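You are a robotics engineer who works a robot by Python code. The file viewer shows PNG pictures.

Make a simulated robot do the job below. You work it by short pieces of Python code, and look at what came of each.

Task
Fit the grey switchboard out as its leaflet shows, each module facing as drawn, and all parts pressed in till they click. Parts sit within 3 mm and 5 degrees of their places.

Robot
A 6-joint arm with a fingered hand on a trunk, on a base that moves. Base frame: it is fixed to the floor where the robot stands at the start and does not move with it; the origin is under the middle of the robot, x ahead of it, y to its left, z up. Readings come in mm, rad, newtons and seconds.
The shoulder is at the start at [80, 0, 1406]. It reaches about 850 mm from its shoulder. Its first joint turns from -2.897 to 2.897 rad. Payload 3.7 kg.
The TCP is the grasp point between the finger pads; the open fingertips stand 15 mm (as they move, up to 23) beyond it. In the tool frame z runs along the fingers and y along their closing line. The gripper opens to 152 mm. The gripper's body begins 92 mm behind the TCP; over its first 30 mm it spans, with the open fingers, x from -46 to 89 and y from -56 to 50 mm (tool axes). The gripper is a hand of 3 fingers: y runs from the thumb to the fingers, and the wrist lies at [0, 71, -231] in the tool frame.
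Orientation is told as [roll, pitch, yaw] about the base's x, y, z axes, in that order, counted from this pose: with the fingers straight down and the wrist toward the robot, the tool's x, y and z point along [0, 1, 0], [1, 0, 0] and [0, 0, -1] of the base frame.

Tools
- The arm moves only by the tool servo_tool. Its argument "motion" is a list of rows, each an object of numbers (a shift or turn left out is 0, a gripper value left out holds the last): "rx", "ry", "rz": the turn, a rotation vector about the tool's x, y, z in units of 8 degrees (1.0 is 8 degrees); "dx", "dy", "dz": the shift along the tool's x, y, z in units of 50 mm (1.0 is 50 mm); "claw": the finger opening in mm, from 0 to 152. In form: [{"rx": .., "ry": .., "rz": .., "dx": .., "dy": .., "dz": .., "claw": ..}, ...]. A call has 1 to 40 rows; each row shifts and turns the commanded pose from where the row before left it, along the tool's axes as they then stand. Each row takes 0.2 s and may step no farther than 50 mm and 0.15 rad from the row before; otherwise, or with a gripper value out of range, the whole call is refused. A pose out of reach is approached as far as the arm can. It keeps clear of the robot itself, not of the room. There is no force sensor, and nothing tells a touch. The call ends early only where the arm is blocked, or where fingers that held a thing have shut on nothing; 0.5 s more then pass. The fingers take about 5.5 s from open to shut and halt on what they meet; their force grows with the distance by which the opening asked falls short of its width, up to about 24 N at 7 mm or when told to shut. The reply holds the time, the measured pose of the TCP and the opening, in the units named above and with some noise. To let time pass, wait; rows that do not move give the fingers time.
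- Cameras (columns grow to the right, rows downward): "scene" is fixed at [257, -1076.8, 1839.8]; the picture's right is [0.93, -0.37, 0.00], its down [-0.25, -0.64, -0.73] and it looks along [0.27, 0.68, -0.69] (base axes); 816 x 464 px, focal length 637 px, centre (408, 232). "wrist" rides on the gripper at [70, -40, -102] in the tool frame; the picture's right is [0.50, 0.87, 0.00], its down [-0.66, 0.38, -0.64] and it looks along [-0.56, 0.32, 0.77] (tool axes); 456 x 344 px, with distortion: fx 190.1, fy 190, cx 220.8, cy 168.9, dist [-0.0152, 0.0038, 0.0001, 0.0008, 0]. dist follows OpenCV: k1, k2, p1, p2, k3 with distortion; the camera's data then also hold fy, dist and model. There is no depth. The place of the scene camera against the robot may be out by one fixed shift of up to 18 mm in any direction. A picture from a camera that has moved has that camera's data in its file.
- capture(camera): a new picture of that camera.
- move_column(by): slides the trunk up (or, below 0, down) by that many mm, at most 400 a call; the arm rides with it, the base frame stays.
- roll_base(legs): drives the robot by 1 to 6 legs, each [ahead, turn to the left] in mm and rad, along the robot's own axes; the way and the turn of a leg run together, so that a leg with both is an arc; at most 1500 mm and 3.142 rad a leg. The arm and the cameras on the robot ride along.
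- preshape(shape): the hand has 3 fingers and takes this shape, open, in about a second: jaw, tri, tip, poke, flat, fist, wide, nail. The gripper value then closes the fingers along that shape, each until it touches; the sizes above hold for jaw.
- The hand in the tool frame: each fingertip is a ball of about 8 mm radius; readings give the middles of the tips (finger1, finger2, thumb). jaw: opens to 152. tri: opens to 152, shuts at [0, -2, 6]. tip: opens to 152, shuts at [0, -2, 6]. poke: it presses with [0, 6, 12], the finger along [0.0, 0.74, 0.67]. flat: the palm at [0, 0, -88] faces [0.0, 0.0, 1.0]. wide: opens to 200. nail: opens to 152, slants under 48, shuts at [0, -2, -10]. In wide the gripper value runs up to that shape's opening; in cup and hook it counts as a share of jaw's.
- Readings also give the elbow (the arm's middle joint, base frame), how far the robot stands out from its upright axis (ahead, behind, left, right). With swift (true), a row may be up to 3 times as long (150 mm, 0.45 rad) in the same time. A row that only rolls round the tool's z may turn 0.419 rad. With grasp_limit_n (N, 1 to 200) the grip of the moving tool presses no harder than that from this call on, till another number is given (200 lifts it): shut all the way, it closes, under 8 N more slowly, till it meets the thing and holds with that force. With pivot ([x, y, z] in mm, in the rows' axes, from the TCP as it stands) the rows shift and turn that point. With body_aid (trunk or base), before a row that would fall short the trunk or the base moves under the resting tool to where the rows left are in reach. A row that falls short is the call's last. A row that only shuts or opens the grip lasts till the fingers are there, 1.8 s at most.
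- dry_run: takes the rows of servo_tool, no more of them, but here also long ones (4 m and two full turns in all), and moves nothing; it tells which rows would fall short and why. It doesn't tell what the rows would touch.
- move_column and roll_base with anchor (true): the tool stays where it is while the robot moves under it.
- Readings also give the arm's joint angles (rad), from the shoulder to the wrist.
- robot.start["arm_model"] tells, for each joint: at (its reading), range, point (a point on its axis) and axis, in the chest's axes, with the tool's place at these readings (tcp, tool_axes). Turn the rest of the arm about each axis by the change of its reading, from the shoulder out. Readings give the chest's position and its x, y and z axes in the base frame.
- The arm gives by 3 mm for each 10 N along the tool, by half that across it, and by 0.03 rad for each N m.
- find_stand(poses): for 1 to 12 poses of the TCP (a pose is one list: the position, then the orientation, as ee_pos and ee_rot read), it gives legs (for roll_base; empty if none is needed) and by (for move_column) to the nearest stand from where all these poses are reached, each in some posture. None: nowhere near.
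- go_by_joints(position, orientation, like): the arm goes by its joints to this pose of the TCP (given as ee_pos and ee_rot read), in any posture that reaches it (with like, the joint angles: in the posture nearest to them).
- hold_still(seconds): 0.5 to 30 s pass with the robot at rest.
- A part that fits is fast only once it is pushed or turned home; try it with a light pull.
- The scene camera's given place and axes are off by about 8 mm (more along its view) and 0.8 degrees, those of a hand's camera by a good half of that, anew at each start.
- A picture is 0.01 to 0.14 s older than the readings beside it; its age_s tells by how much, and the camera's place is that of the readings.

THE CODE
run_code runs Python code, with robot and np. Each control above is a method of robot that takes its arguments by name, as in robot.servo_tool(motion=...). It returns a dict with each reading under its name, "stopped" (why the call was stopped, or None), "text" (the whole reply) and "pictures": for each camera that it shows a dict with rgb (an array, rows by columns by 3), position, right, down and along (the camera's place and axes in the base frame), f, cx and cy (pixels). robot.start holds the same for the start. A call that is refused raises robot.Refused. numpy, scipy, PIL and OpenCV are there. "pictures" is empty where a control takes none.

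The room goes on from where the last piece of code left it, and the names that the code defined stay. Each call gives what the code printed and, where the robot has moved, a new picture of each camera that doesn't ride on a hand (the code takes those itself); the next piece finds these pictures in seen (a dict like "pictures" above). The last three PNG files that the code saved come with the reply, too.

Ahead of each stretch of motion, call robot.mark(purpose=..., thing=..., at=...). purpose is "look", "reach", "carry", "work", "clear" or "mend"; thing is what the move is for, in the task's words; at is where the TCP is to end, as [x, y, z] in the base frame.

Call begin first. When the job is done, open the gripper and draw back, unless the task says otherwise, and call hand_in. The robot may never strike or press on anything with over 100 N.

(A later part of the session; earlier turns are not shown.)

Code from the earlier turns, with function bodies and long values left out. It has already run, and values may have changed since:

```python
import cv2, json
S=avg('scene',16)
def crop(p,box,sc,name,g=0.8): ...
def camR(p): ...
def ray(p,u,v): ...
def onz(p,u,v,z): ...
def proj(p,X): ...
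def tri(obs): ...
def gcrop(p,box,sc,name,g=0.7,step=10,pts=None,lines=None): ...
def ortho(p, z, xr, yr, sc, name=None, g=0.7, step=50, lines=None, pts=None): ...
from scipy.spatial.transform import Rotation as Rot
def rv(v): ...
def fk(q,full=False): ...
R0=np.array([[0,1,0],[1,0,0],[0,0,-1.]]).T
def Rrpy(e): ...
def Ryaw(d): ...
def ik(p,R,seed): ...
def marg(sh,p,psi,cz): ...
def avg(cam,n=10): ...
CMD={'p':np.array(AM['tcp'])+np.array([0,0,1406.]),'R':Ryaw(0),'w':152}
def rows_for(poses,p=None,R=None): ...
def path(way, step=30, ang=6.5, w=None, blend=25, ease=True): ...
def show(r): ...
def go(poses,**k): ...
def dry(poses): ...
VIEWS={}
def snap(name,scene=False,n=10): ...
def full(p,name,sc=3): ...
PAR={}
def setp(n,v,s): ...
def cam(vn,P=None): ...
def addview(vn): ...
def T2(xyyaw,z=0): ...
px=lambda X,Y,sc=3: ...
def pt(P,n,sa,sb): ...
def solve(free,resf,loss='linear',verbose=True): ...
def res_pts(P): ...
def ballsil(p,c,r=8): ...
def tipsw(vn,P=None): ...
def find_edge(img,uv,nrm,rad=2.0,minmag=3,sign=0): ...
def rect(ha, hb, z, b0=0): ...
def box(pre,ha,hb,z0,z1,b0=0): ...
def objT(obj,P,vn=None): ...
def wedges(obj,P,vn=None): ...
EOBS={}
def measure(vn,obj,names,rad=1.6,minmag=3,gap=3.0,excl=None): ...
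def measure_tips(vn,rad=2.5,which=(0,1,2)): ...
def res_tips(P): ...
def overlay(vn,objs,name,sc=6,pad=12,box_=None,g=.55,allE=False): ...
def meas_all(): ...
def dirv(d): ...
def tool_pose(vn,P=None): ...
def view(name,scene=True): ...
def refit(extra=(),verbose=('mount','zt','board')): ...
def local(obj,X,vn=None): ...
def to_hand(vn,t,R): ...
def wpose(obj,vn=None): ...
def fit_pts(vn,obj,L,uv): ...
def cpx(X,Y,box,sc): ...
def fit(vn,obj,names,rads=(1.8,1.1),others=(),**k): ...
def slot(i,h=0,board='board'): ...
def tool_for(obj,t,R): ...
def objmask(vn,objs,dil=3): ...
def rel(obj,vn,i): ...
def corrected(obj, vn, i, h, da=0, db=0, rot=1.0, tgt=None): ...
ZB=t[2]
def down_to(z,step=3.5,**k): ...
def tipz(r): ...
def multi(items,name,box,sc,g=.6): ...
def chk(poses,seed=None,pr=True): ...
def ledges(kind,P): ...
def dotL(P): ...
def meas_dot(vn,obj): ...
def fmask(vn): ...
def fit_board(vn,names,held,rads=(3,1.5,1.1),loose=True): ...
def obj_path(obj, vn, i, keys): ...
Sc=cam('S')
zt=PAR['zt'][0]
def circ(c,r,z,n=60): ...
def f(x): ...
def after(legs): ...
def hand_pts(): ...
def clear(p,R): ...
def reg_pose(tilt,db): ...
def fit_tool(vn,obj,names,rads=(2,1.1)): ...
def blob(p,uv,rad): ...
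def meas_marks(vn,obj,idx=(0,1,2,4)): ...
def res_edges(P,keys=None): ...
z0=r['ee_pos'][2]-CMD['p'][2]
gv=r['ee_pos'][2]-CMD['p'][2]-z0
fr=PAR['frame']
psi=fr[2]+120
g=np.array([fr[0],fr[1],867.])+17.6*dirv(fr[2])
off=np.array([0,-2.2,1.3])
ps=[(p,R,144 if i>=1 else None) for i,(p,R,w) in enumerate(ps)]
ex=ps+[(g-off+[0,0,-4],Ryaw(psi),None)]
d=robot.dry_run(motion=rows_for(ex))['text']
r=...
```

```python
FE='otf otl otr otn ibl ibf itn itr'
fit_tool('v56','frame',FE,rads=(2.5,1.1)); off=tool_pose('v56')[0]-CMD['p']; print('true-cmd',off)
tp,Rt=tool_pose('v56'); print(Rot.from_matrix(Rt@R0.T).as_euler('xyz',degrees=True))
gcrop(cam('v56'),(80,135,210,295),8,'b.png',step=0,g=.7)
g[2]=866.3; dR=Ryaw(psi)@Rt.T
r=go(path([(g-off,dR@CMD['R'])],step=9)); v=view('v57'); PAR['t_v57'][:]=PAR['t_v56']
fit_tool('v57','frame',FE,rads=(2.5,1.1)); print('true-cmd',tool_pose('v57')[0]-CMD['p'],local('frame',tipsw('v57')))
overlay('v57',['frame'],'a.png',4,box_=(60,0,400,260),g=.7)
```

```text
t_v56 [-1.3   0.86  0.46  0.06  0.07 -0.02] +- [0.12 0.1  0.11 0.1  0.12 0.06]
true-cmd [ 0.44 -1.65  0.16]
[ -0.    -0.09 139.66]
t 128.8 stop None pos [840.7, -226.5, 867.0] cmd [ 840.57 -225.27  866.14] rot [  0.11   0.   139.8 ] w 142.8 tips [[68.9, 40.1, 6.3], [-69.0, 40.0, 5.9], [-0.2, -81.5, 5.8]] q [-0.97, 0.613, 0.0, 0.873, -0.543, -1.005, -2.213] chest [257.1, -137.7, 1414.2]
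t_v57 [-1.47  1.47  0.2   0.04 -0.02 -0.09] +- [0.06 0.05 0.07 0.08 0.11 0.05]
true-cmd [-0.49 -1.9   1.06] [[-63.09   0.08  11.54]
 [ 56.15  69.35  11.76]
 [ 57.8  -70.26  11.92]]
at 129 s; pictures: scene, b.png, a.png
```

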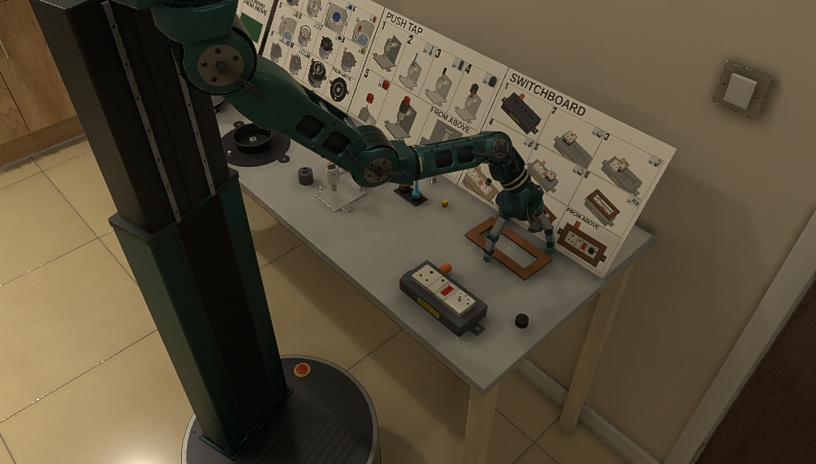

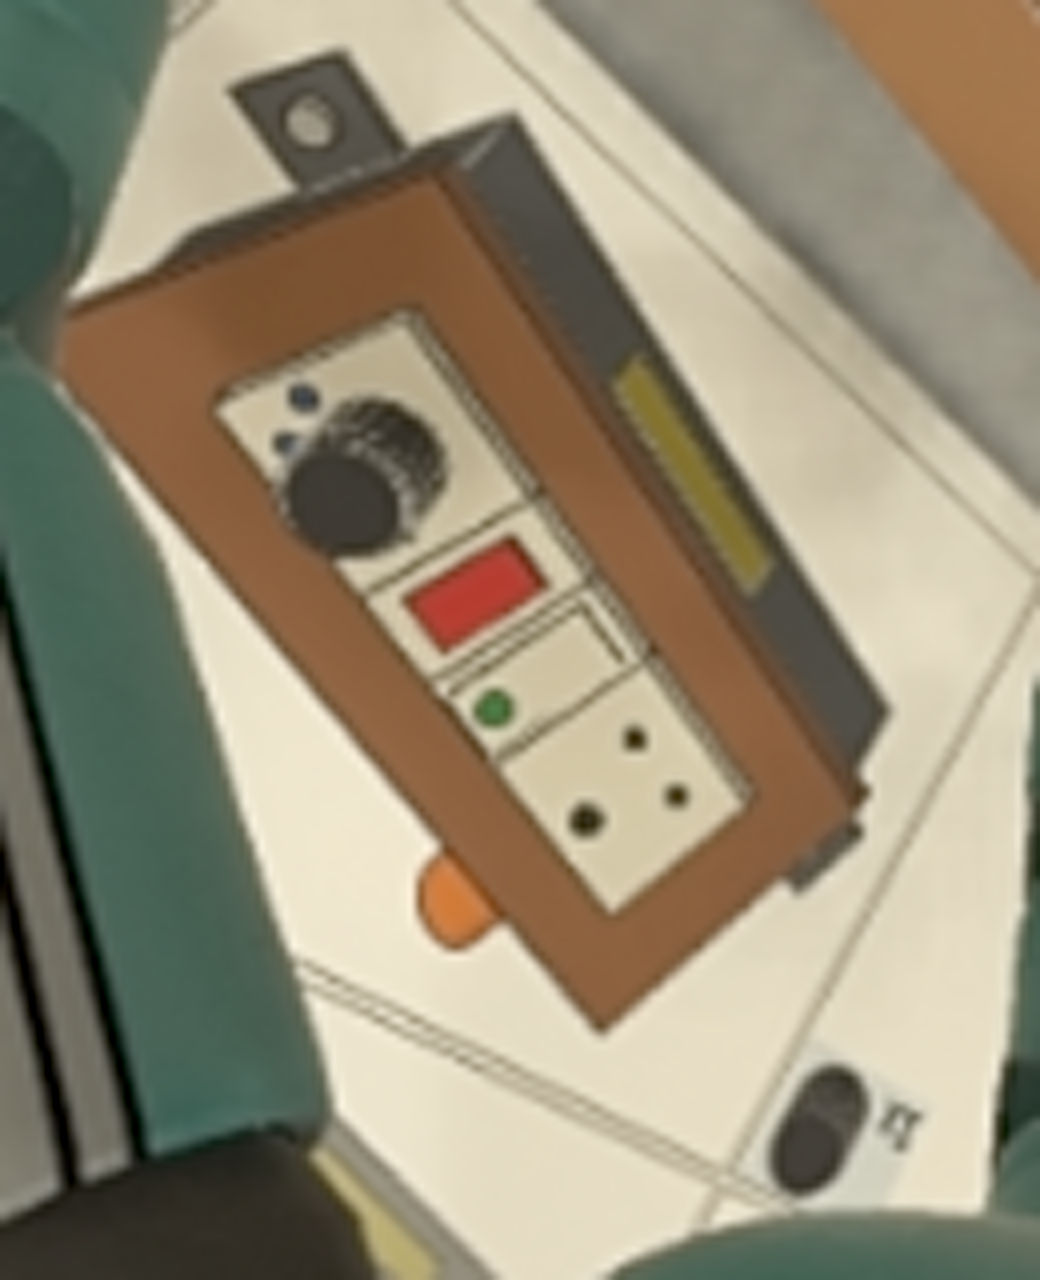

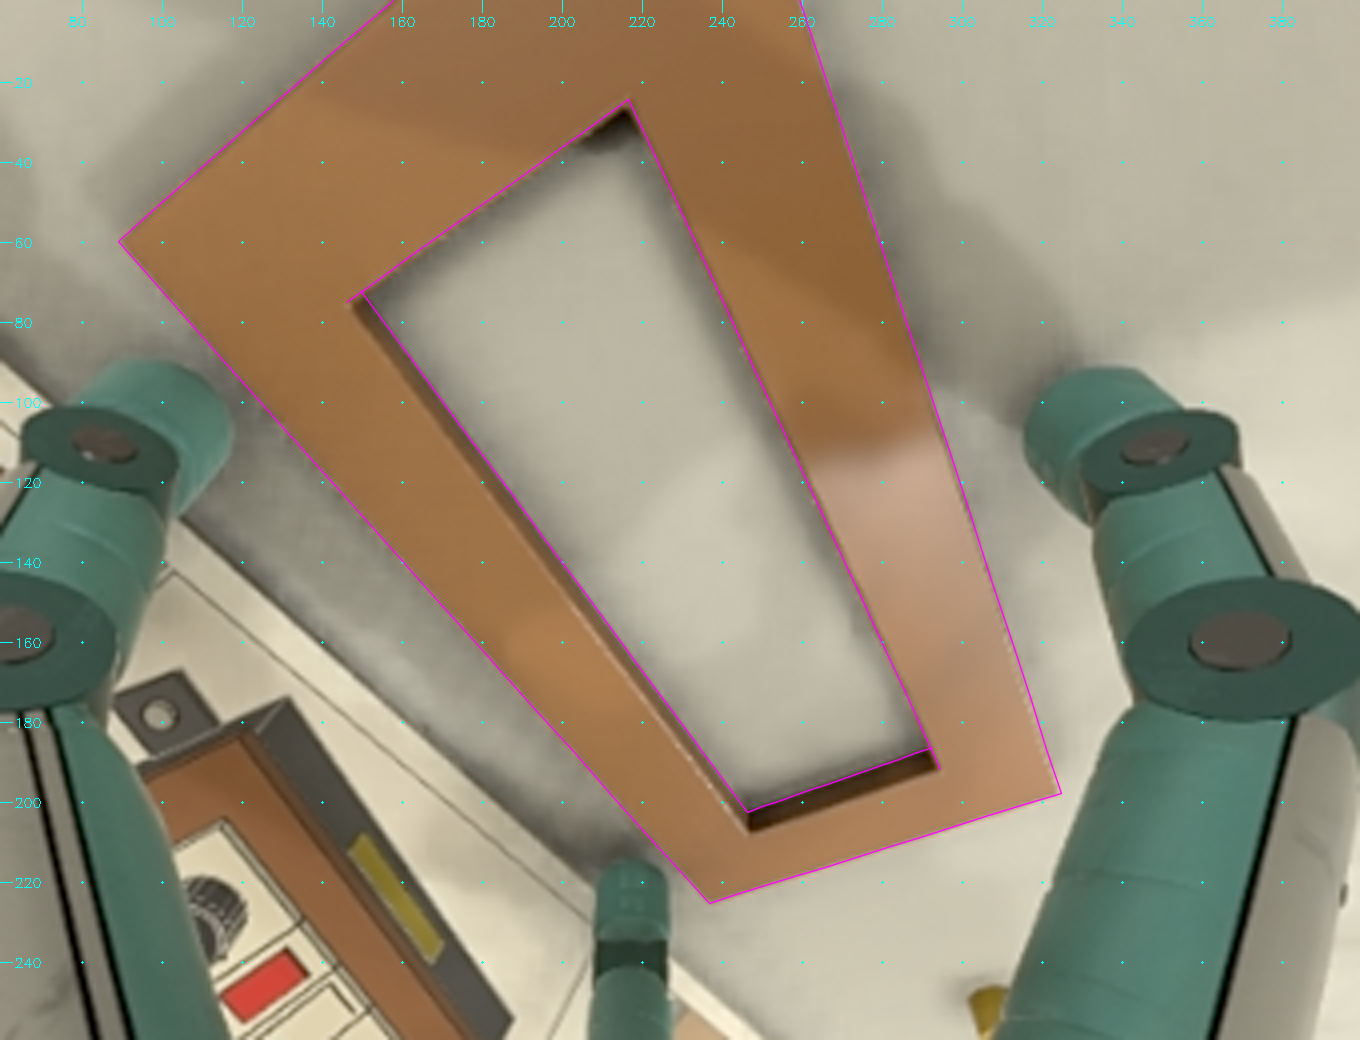

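```python
r=go([(CMD['p']+[0.7,.2,-2.6],CMD['R'],136)]); v=view('v58'); PAR['t_v58'][:]=PAR['t_v57']
fit_tool('v58','frame',FE,rads=(2.5,1.1)); print('true-cmd',tool_pose('v58')[0]-CMD['p'],local('frame',tipsw('v58')))
```

```text
t 129.5 stop None pos [840.8, -226.8, 865.5] cmd [ 841.27 -225.07  863.54] rot [  0.06   0.06 139.74] w 139.6 tips [[64.7, 37.4, 7.1], [-65.0, 38.6, 6.8], [0.1, -75.4, 7.5]] q [-0.97, 0.616, 0.0, 0.857, -0.546, -0.995, -2.206] chest [256.7, -137.6, 1414.3]
t_v58 [-1.18  1.98 -0.29  0.05 -0.03 -0.01] +- [0.06 0.05 0.07 0.08 0.11 0.05]
true-cmd [-0.79 -1.89  1.68] [[-57.65  -0.1    8.62]
 [ 53.83  66.21   8.92]
 [ 54.94 -65.06   8.32]]
at 129 s; pictures: scene
```

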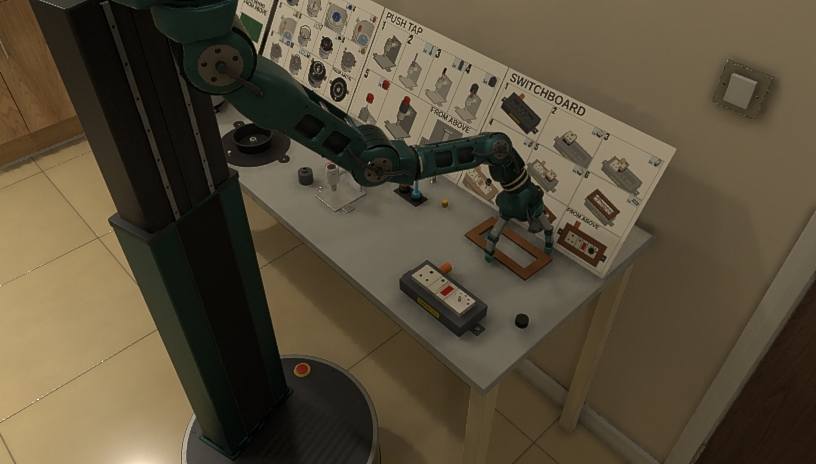

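```python
r=go([(CMD['p']+[0,0,-.8],CMD['R'],108),(CMD['p']+[0,0,-.8],CMD['R'],104)],grasp_limit_n=14); v=view('v59'); PAR['t_v59'][:]=PAR['t_v58']
o,R=wpose('frame'); setp('frame@h',to_hand('v59',o,R),[5,5,5,10,10,10])
fit('v59','frame@h',FE,rads=(4,2,1.1),gap=3); o,R=wpose('frame@h','v59'); print(o,Rot.from_matrix(R).as_euler('xyz',degrees=True)); print(local('frame@h',tipsw('v59'),'v59'))
overlay('v59',['frame@h'],'a.png',4,box_=(60,0,400,260),g=.7)
```

```text
t 130.2 stop None pos [843.2, -225.6, 866.7] cmd [ 841.27 -225.07  862.74] rot [ -0.52   0.11 139.86] w 120.4 tips [[59.8, 34.7, 7.6], [-54.3, 30.9, 7.5], [0.5, -63.8, 7.1]] q [-0.969, 0.616, 0.0, 0.862, -0.541, -0.993, -2.208] chest [256.6, -137.5, 1413.5]
frame@h [   9.31   16.36  -17.28   -0.14    0.6  -119.75] +- [0.04 0.05 0.09 0.08 0.2  0.05]
rms 0.5475812321143789 {'otf': 57, 'otl': 28, 'otr': 28, 'otn': 57, 'ibl': 16, 'ibf': 52, 'itn': 53, 'itr': 16}
[ 825.34 -232.15  848.95] [ 0.06  0.05 20.09]
[[-50.41   0.46   9.16]
 [ 50.53  53.79  10.44]
 [ 49.95 -55.63  10.57]]
at 130 s; pictures: scene, a.png
```

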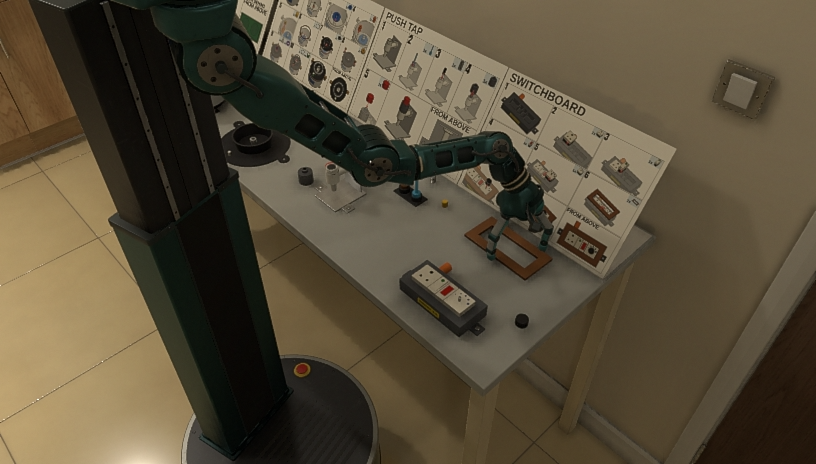

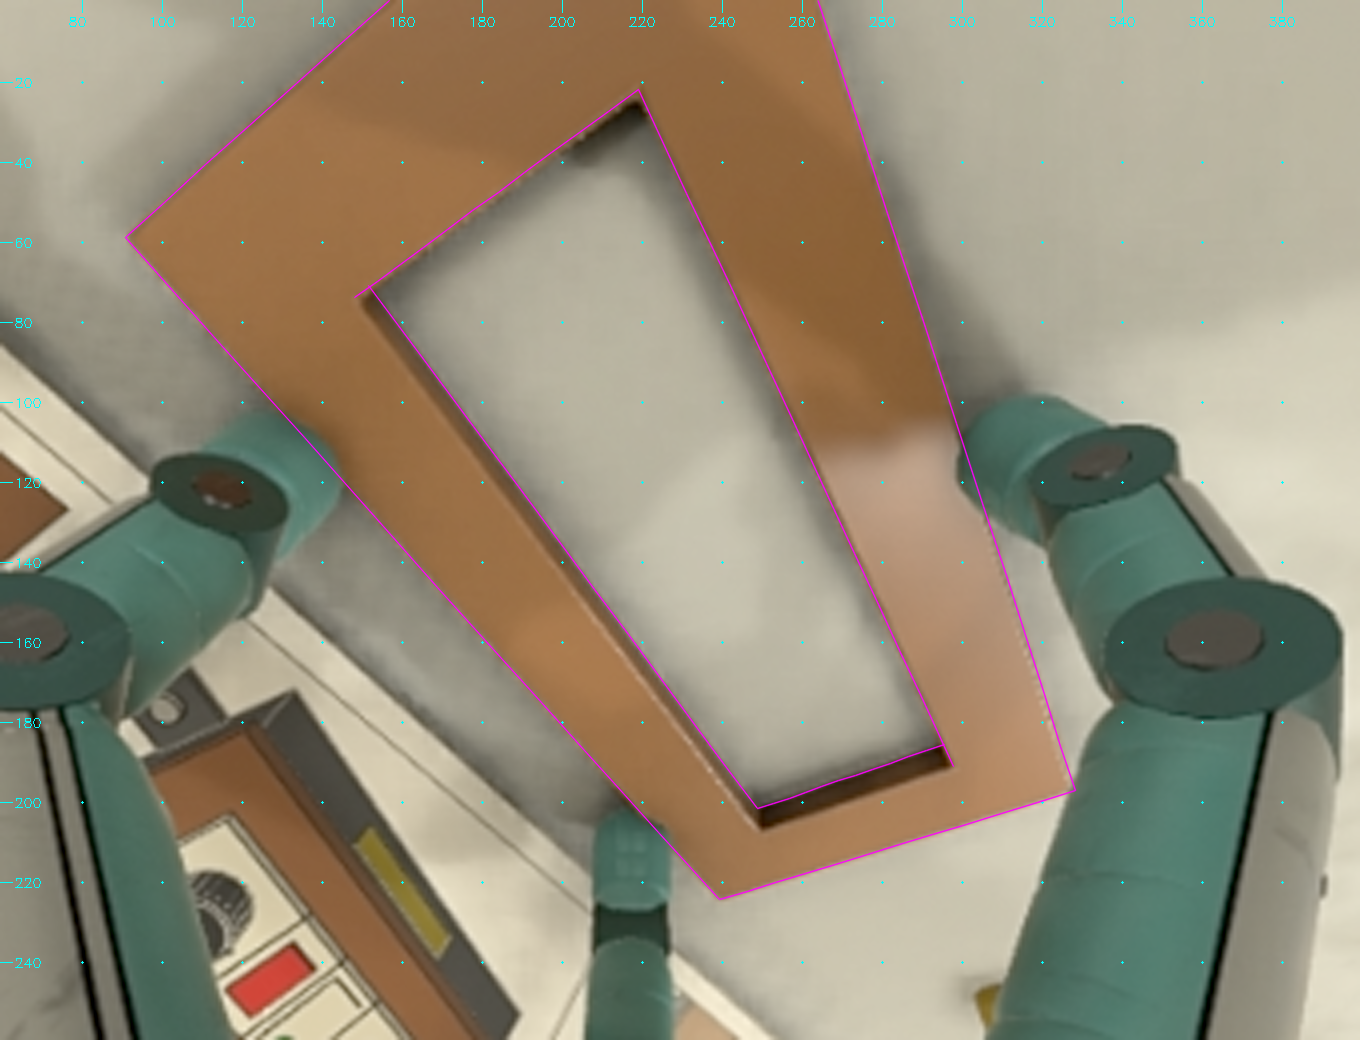

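```python
tp,TR=tool_for('frame@h',*slot(None,0))
robot.mark(purpose='carry',thing='brown frame',at=tp.tolist())
x0=PAR['frame@h'].copy()
v=view('v60'); PAR['t_v60'][:]=PAR['t_v58']; fit('v60','frame@h',FE,rads=(2,1.1),gap=3); print('change at rest',PAR['frame@h']-x0)
p=CMD['p'].copy(); r=go([(p+[0,0,dz],CMD['R'],None) for dz in (3,6.5,10)]); v=view('v61'); PAR['t_v61'][:]=PAR['t_v58']
fit('v61','frame@h',FE,rads=(4,2,1.1),gap=3); print('change',PAR['frame@h']-x0); o,R=wpose('frame@h','v61'); print(o,Rot.from_matrix(R).as_euler('xyz',degrees=True)); print(local('frame@h',tipsw('v61'),'v61'))
overlay('v61',['frame@h'],'a.png',4,box_=(60,0,400,260),g=.7)
```

```text
frame@h [   9.31   16.35  -17.29   -0.14    0.6  -119.76] +- [0.04 0.05 0.09 0.08 0.2  0.05]
rms 0.543241839141905 {'otf': 58, 'otl': 28, 'otr': 28, 'otn': 56, 'ibl': 16, 'ibf': 52, 'itn': 52, 'itr': 16}
change at rest [ 0.   -0.01 -0.   -0.   -0.   -0.01]
t 131.3 stop None pos [842.0, -227.1, 874.0] cmd [ 841.27 -225.07  872.74] rot [  0.11   0.17 139.8 ] w 104.4 tips [[54.6, 31.4, 6.5], [-47.5, 27.3, 7.0], [1.2, -53.0, 6.1]] q [-0.97, 0.606, 0.0, 0.911, -0.536, -1.031, -2.231] chest [257.3, -136.9, 1414.6]
frame@h [   8.72   15.79  -19.52    0.04    5.88 -118.35] +- [0.05 0.05 0.11 0.1  0.2  0.06]
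rms 0.5622800518282477 {'otf': 54, 'otl': 28, 'otr': 27, 'otn': 54, 'ibl': 12, 'ibf': 53, 'itn': 59, 'itr': 15}
change [-0.59 -0.58 -2.24  0.18  5.28  1.41]
[ 824.85 -233.73  854.18] [-0.13  5.85 21.42]
[[-46.02   1.53   8.35]
 [ 45.35  46.41  17.22]
 [ 40.55 -47.38  17.7 ]]
at 131 s; pictures: scene, a.png
```

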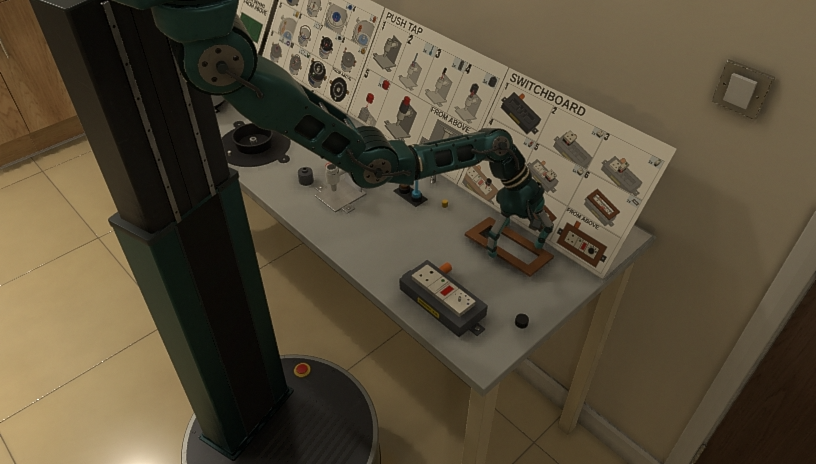

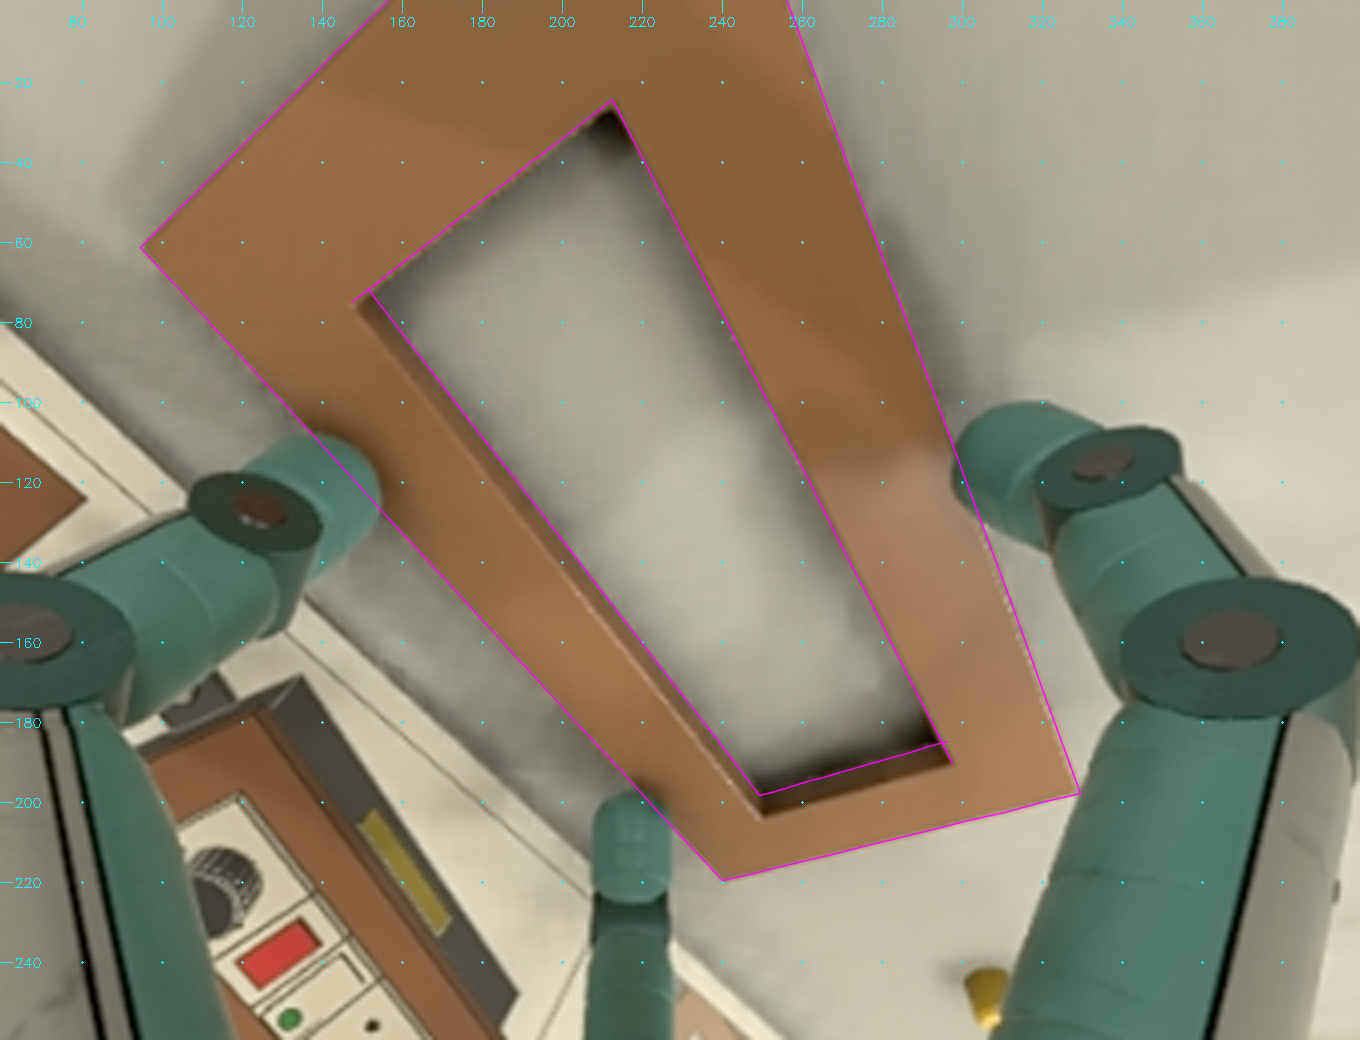

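```python
v=view('v62'); PAR['t_v62'][:]=PAR['t_v58']; print(v['position']-VIEWS['v61']['position'])
setp('frame@2',PAR['frame']+[1,0,1.5],[8,8,5])
fit('v62','frame@2',FE,rads=(5,3,2,1.1),gap=3)
overlay('v62',['frame@2'],'a.png',4,box_=(60,0,400,260),g=.7)
for vn,uvs in (('v1',[px(245,327),px(200,474)]),('v57',[cpx(104,444,(60,0),4),px(183,475)]),('v2',[px(302,353),px(160,476)]),('v59',[cpx(222,490,(60,0),4)]),('v3',[px(386,389),px(199,474)]),('v44',[(147.5,136.5),(84,158)]),('v16',[cpx(115,325,(150,110),10)]),('v33',[cpx(343,570,(160,90),8)])):
    tp,Rt=tool_pose(vn); p=cam(vn); out=[]
    for uv in uvs:
        o,d=ray(p,*uv); o_=Rt.T@(o-tp); d_=Rt.T@d; out.append((o_+d_*(10-o_[0])/d_[0])[1:])
    th=np.array(VIEWS[vn]['r']['fingertips'][2][1:]); dd=th-out[0]; print(vn,th,out,'len',np.linalg.norm(dd).round(1),'slant',np.degrees(np.arctan2(dd[0],dd[1])).round(1))
```

```text
[0. 0. 0.]
frame@2 [ 825.38 -232.98   21.38] +- [0.04 0.05 0.05]
rms 0.6442329960254825 {'otf': 52, 'otl': 5, 'otr': 7, 'otn': 23, 'ibl': 3, 'ibf': 52, 'itn': 49, 'itr': 27}
v1 [-84.3   6.6] [array([-79.49, -18.12]), array([-68.13, -49.6 ])] len 25.2 slant -11.0
v57 [-81.5   5.8] [array([-77.57, -18.15]), array([-69.4 , -50.66])] len 24.3 slant -9.3
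v2 [-70.8   5.6] [array([-70.79, -18.28]), array([-71.07, -51.98])] len 23.9 slant -0.0
v59 [-63.8   7.1] [array([-64.31, -16.9 ])] len 24.0 slant 1.2
v3 [-54.1   5.6] [array([-57.29, -17.93]), array([-68.21, -49.65])] len 23.7 slant 7.7
v44 [-41.1   5.5] [array([-47.59, -16.81]), array([-63.56, -46.72])] len 23.2 slant 16.2
v16 [-32.9   5.7] [array([-40.17, -16.38])] len 23.2 slant 18.2
v33 [-1.6  4.3] [array([-14.79, -16.58])] len 24.7 slant 32.3
at 131 s; pictures: a.png
```

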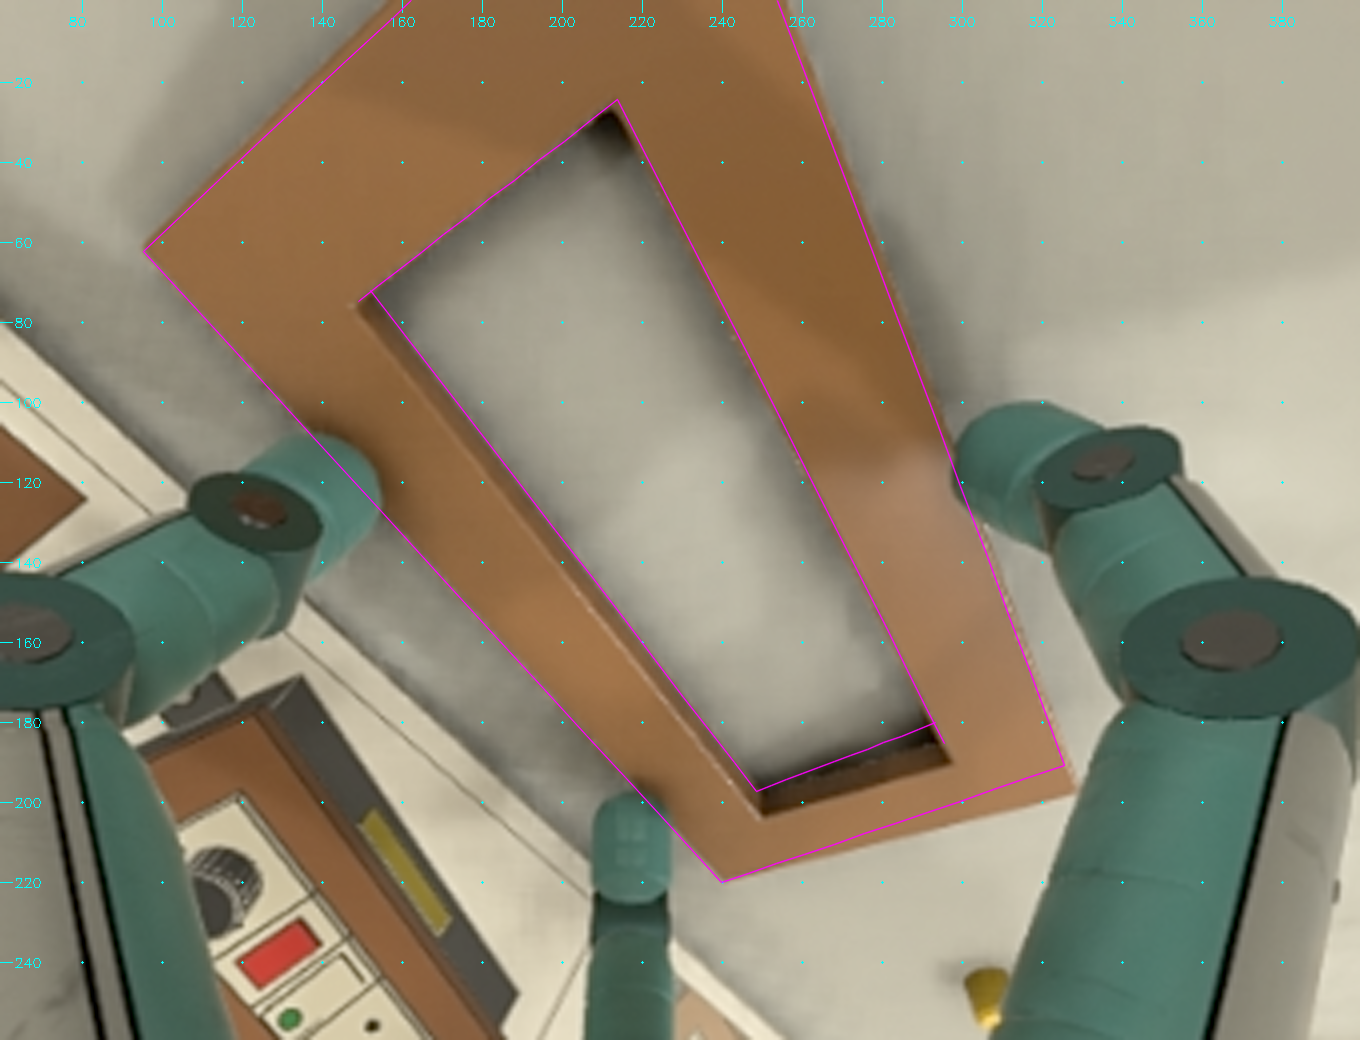

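```python
del EOBS[('v62','frame@2')]
for k in [k for k in EOBS if k[1]=='frame@h']: del EOBS[k]
def frame_grip(fr,h,tilt=5.0,db=0):
    R=rv(-dirv(fr[2])*np.radians(tilt))@Ryaw(fr[2]+90); c=np.array([fr[0],fr[1],zt+h])+db*dirv(fr[2]+90)
    return c-R@np.array([0,30.0,6.3]),R
off=np.array([0.,-1.8,0.8]); g,GR=frame_grip(PAR['frame@2'],8.6)
robot.mark(purpose='mend',thing='brown frame',at=g.tolist())
g2,_=frame_grip(PAR['frame@2'],23)
ps=[(CMD['p']+[0,0,2],CMD['R'],122),(CMD['p']+[0,0,6],CMD['R'],122)]
sv=dict(CMD); CMD['p']=ps[-1][0]; ps+=path([(g2-off,GR)],step=14,ang=6); CMD.update(sv)
ex=ps+[(g-off+[0,0,-3],GR,None)]; chk(ex); d=robot.dry_run(motion=rows_for(ex))['text']; print(len(ps),d)
if d.startswith('every'):
    r=go(ps); v=view('v63'); PAR['t_v63'][:]=PAR['t_v58']*.8
    overlay('v63',['frame@2'],'a.png',3,box_=(0,0,456,344),g=.7)
```

```text
6:44 6:43 6:46 3:49 3:48 3:45 3:42 3:41 3:33
8 every row is in reach
fingertips at the last pose, as now bent (base frame): [[776.0, -251.0, 854.0], [869.0, -218.0, 855.0], [856.0, -309.0, 863.0]]
t 133.4 stop None pos [837.1, -260.4, 881.1] cmd [ 836.07 -258.5   880.55] rot [ -0.11   5.27 111.5 ] w 118.4 tips [[60.6, 35.2, 6.6], [-59.5, 35.4, 6.0], [0.0, -68.9, 5.9]] q [-0.979, 0.688, 0.0, 0.754, -0.789, -1.251, -1.707] chest [256.8, -136.8, 1414.6]
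at 133 s; pictures: scene, a.png
```

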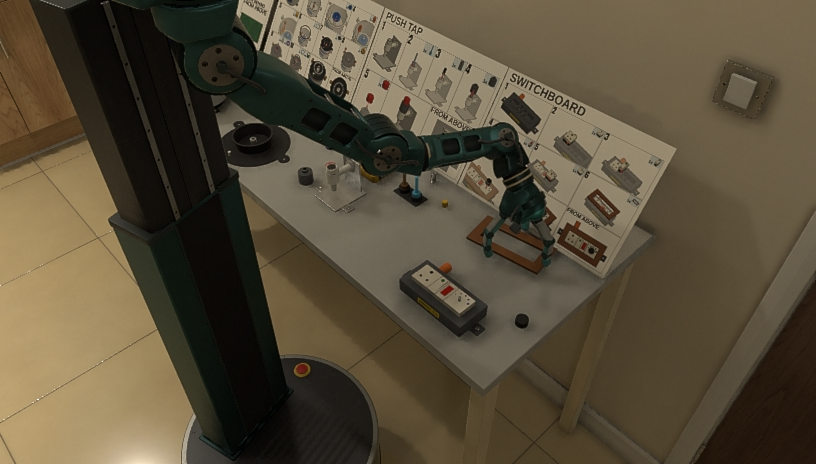

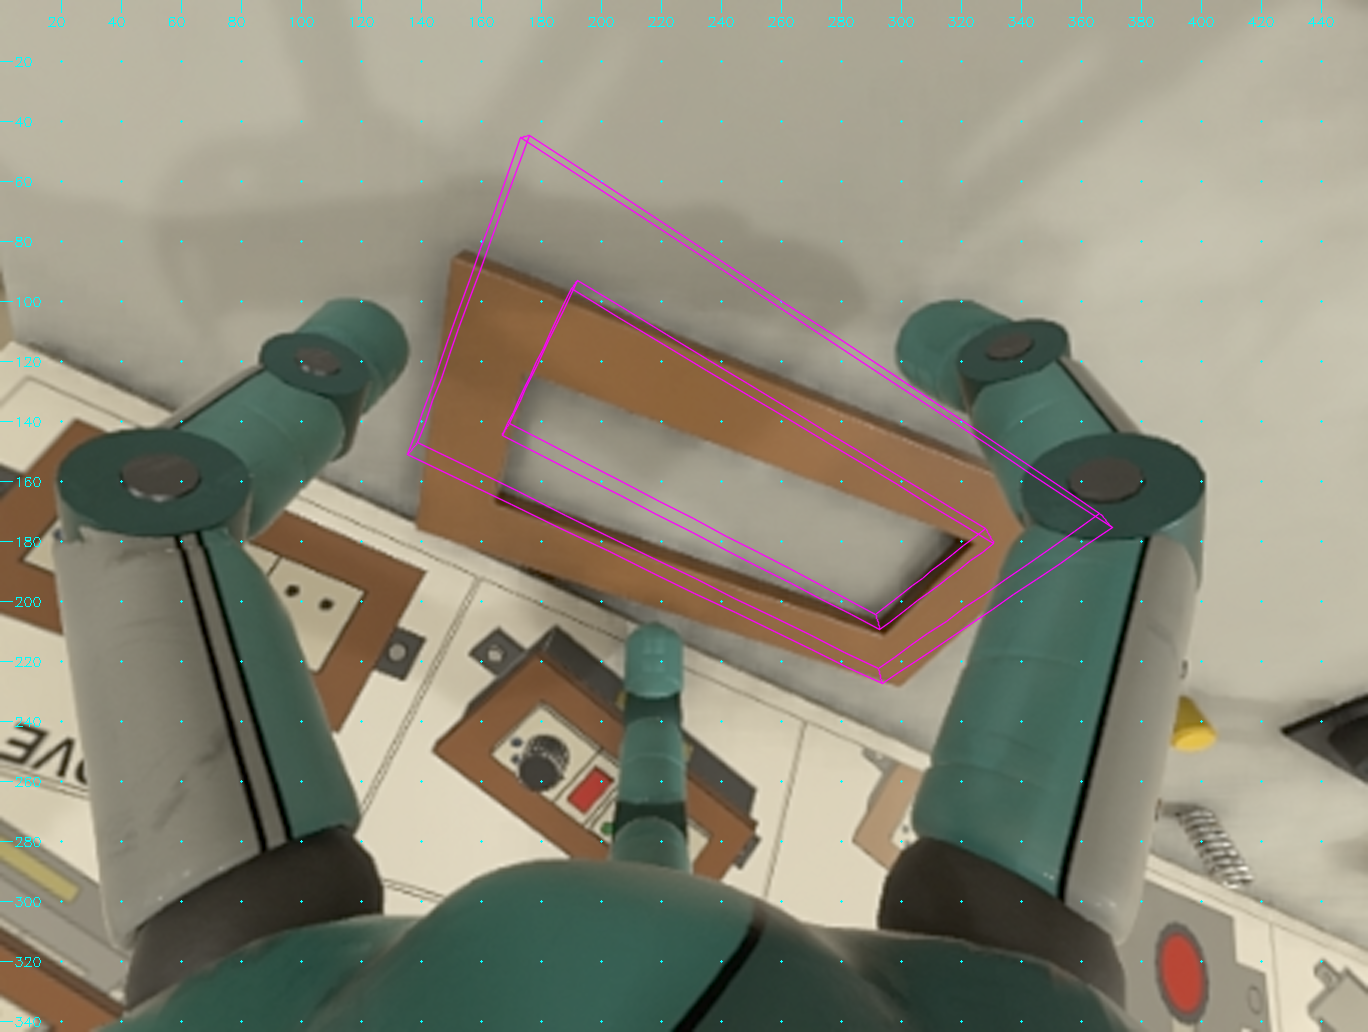

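```python
f=PAR['fdim']; setp('frame@2',PAR['frame@2'],[30,30,20])
fit_pts('v63','frame@2',[(-f[0]/2,-f[1]/2,f[4]),(f[0]/2,-f[1]/2,f[4]),(f[0]/2,f[1]/2,f[4]),(-f[2]/2,-f[3]/2,f[4])],[px(452,259),px(416,529),px(898,686),px(521,373)])
FE2='otf otl otr obn ibl ibf itn itr'
fit('v63','frame@2',FE2,rads=(2,1.1),gap=3)
p=cam('v63'); LF=np.array([onz(p,*px(*q),zt) for q in [(14,342),(320,478),(560,583),(760,671),(900,731),(1250,880)]])
print('leaflet foot, old frame axes',local('frame',LF)); print('new frame axes',local('frame@2',LF))
overlay('v63',['frame@2'],'a.png',6,box_=(100,70,350,260),g=.7)
print('leaflet shift in scene picture',np.abs(VIEWS['v63']['scene']['rgb']-S['rgb'])[70:200,560:680].mean(),cv2.phaseCorrelate(VIEWS['v63']['scene']['rgb'][70:200,560:680,0].astype(np.float32),S['rgb'][70:200,560:680,0].astype(np.float32)))
```

```text
frame@2 [ 837.86 -227.29   31.02] +- [0.06 0.06 0.06]
rms 0.5256971099635006 {'otf': 53, 'otl': 8, 'otr': 30, 'obn': 62, 'ibl': 12, 'ibf': 44, 'itn': 53, 'itr': 9}
leaflet foot, old frame axes [[  85.65 -199.19    0.  ]
 [  81.13 -111.65    0.  ]
 [  76.19  -27.51    0.  ]
 [  71.75   57.6     0.  ]
 [  67.38  127.69    0.  ]
 [  52.43  360.69    0.  ]]
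new frame axes [[  29.84 -210.06    0.  ]
 [  42.87 -123.38    0.  ]
 [  54.81  -39.95    0.  ]
 [  67.43   44.33    0.  ]
 [  77.13  113.89    0.  ]
 [ 108.94  345.19    0.  ]]
leaflet shift in scene picture 1.4384127 ((-0.048016393821278314, 0.5441141950311987), 0.9884101628668515)
at 133 s; pictures: a.png
```

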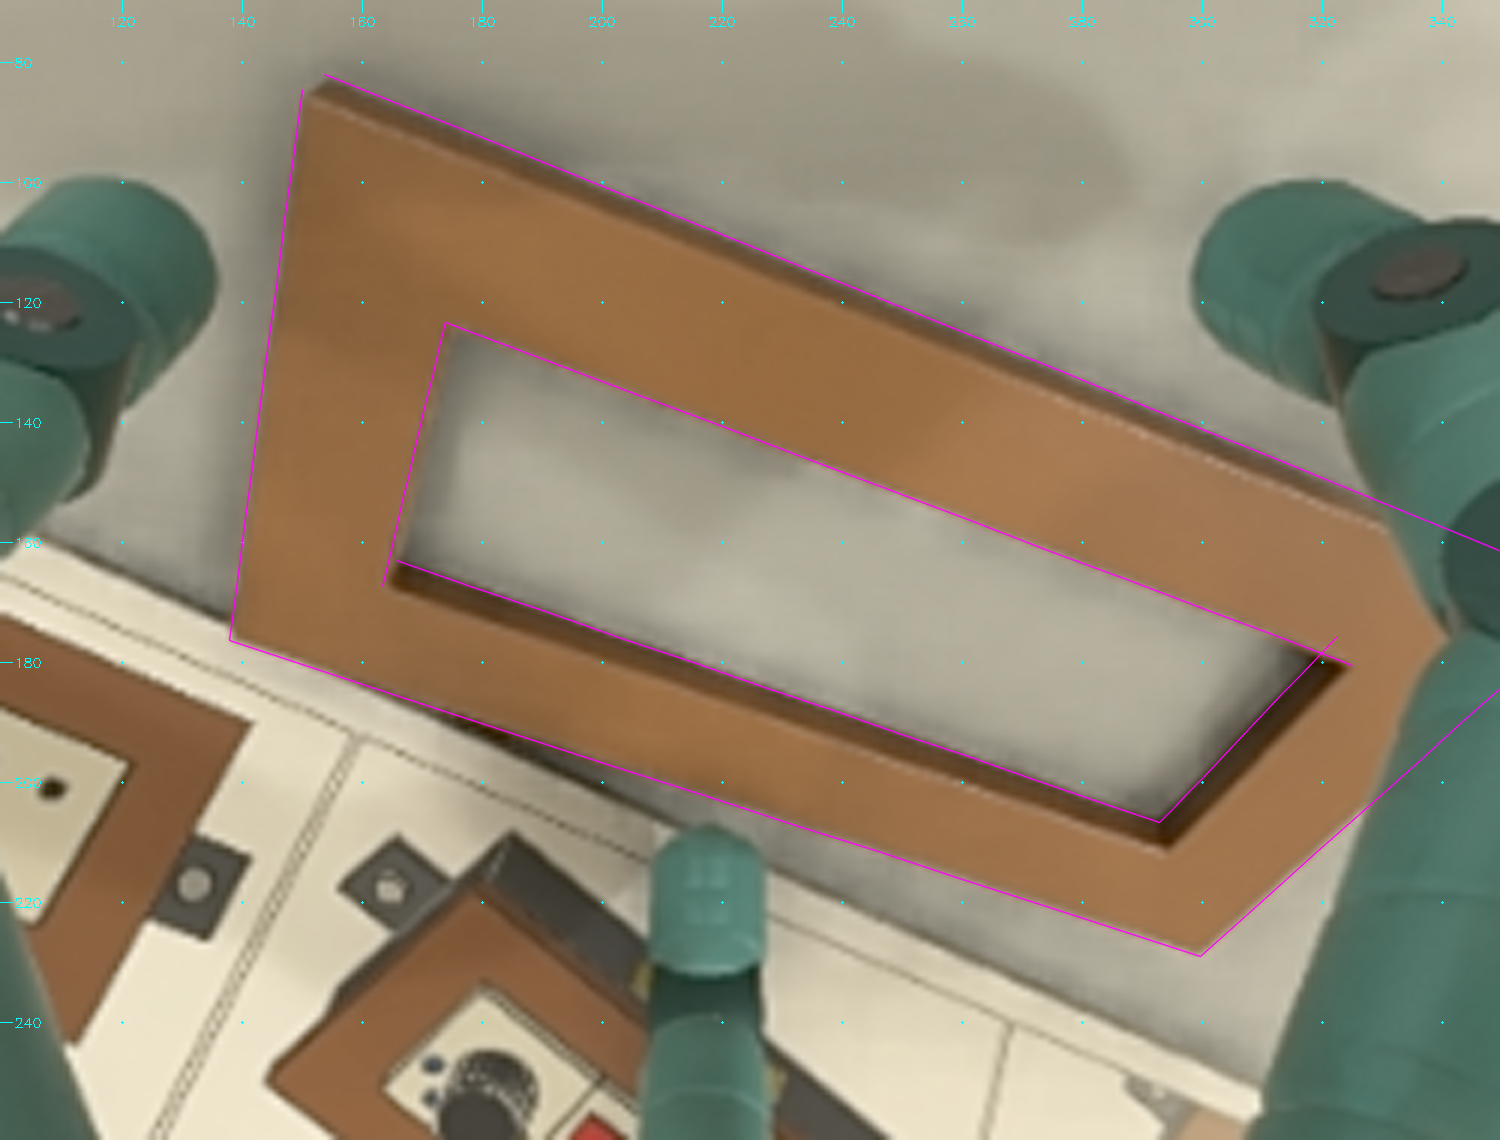

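```python
fr=PAR['frame@2']
def frame_grip(fr,h,tilt=5.5,da=0,db=0,y=32.5):
    R=rv(-dirv(fr[2])*np.radians(tilt))@Ryaw(fr[2]+90); c=np.array([fr[0],fr[1],zt+h])+db*dirv(fr[2]+90)+da*dirv(fr[2])
    return c-R@np.array([0,y,6.3]),R
off=tool_pose('v63')[0]-CMD['p']; print(off)
g,GR=frame_grip(fr,17.5,da=-3.2)
r=go(path([(g-off,GR)],step=8,ang=4,w=114)); v=view('v64'); PAR['t_v64'][:]=PAR['t_v63']
fit_tool('v64','frame@2',FE2,rads=(3,1.5,1.1)); print('true-cmd',tool_pose('v64')[0]-CMD['p'],local('frame@2',tipsw('v64')))
overlay('v64',['frame@2'],'a.png',4,box_=(80,20,400,260),g=.7)
```

```text
[ 0.94 -2.46  0.32]
t 134.6 stop None pos [850.3, -254.3, 876.6] cmd [ 850.55 -253.69  876.03] rot [ -0.06   5.5  121.12] w 111.6 tips [[57.3, 33.1, 5.7], [-56.0, 31.4, 5.9], [0.4, -64.6, 6.3]] q [-0.977, 0.695, 0.0, 0.723, -0.775, -1.115, -1.815] chest [256.8, -136.9, 1414.6]
t_v64 [-0.68  0.05  0.55  0.07  0.01 -0.08] +- [0.09 0.07 0.15 0.1  0.09 0.06]
true-cmd [-0.08 -2.7   1.12] [[-61.5    0.95  18.79]
 [ 51.8   -0.7   18.92]
 [ -4.56 -96.34  27.54]]
at 135 s; pictures: scene, a.png
```

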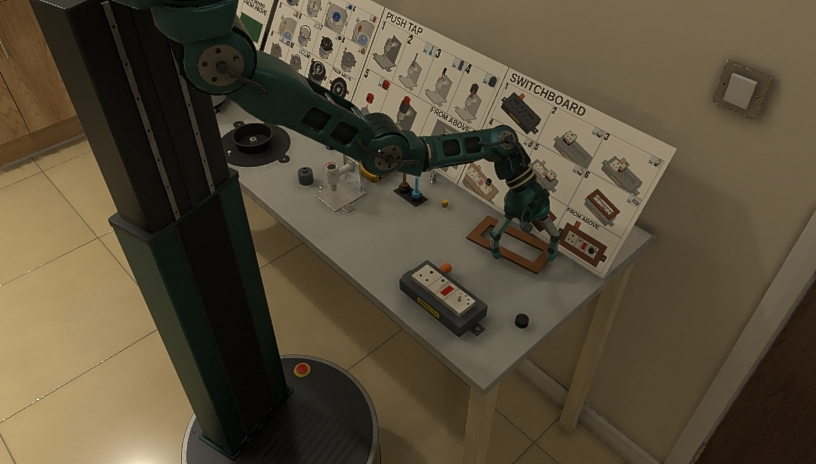

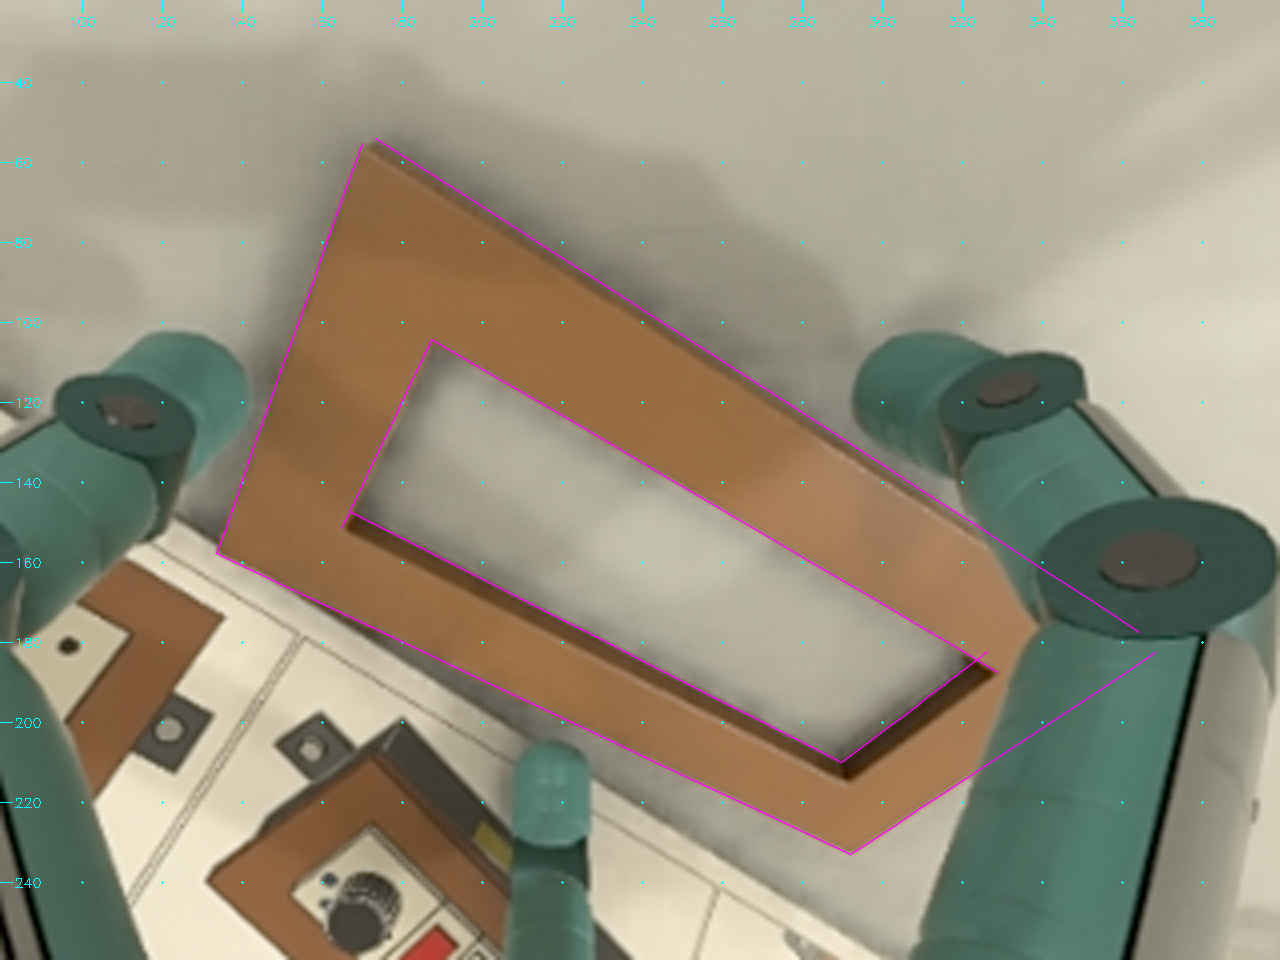

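```python
p=CMD['p']+1.6*dirv(fr[2])
r=go([(p+[0,0,-3],CMD['R'],None),(p+[0,0,-6.5],CMD['R'],None),(p+[0,0,-9]-.3*dirv(fr[2]),CMD['R'],None),(p+[0,0,-11]-1.5*dirv(fr[2]),CMD['R'],None)]); v=view('v65'); PAR['t_v65'][:]=PAR['t_v64']
o,R=wpose('frame@2'); setp('frame@h',to_hand('v65',o,R),[5,5,5,10,10,10])
fit('v65','frame@h',FE2,rads=(4,2,1.1),gap=3); o,R=wpose('frame@h','v65'); print(o,Rot.from_matrix(R).as_euler('xyz',degrees=True)); print(local('frame@h',tipsw('v65'),'v65'))
overlay('v65',['frame@h'],'a.png',4,box_=(80,20,400,260),g=.7)
```

```text
t 135.8 stop None pos [850.6, -254.6, 868.9] cmd [ 850.63 -253.64  865.03] rot [ -0.06   5.33 121.07] w 112.7 tips [[57.3, 33.1, 5.7], [-56.0, 31.4, 5.9], [0.4, -64.6, 6.3]] q [-0.977, 0.724, 0.0, 0.628, -0.796, -1.07, -1.768] chest [254.8, -138.2, 1413.6]
frame@h [ 33.8   -3.73 -16.3    5.25   0.06 -90.02] +- [0.06 0.09 0.15 0.11 0.15 0.06]
rms 0.39507143243281756 {'otf': 52, 'otl': 7, 'otr': 33, 'obn': 59, 'ibl': 13, 'ibf': 47, 'itn': 53, 'itr': 9}
[ 837.43 -227.18  850.13] [-0.01 -0.02 30.97]
[[-61.04   0.24  10.55]
 [ 52.26  -1.42  10.63]
 [ -4.11 -97.08  18.96]]
at 136 s; pictures: scene, a.png
```

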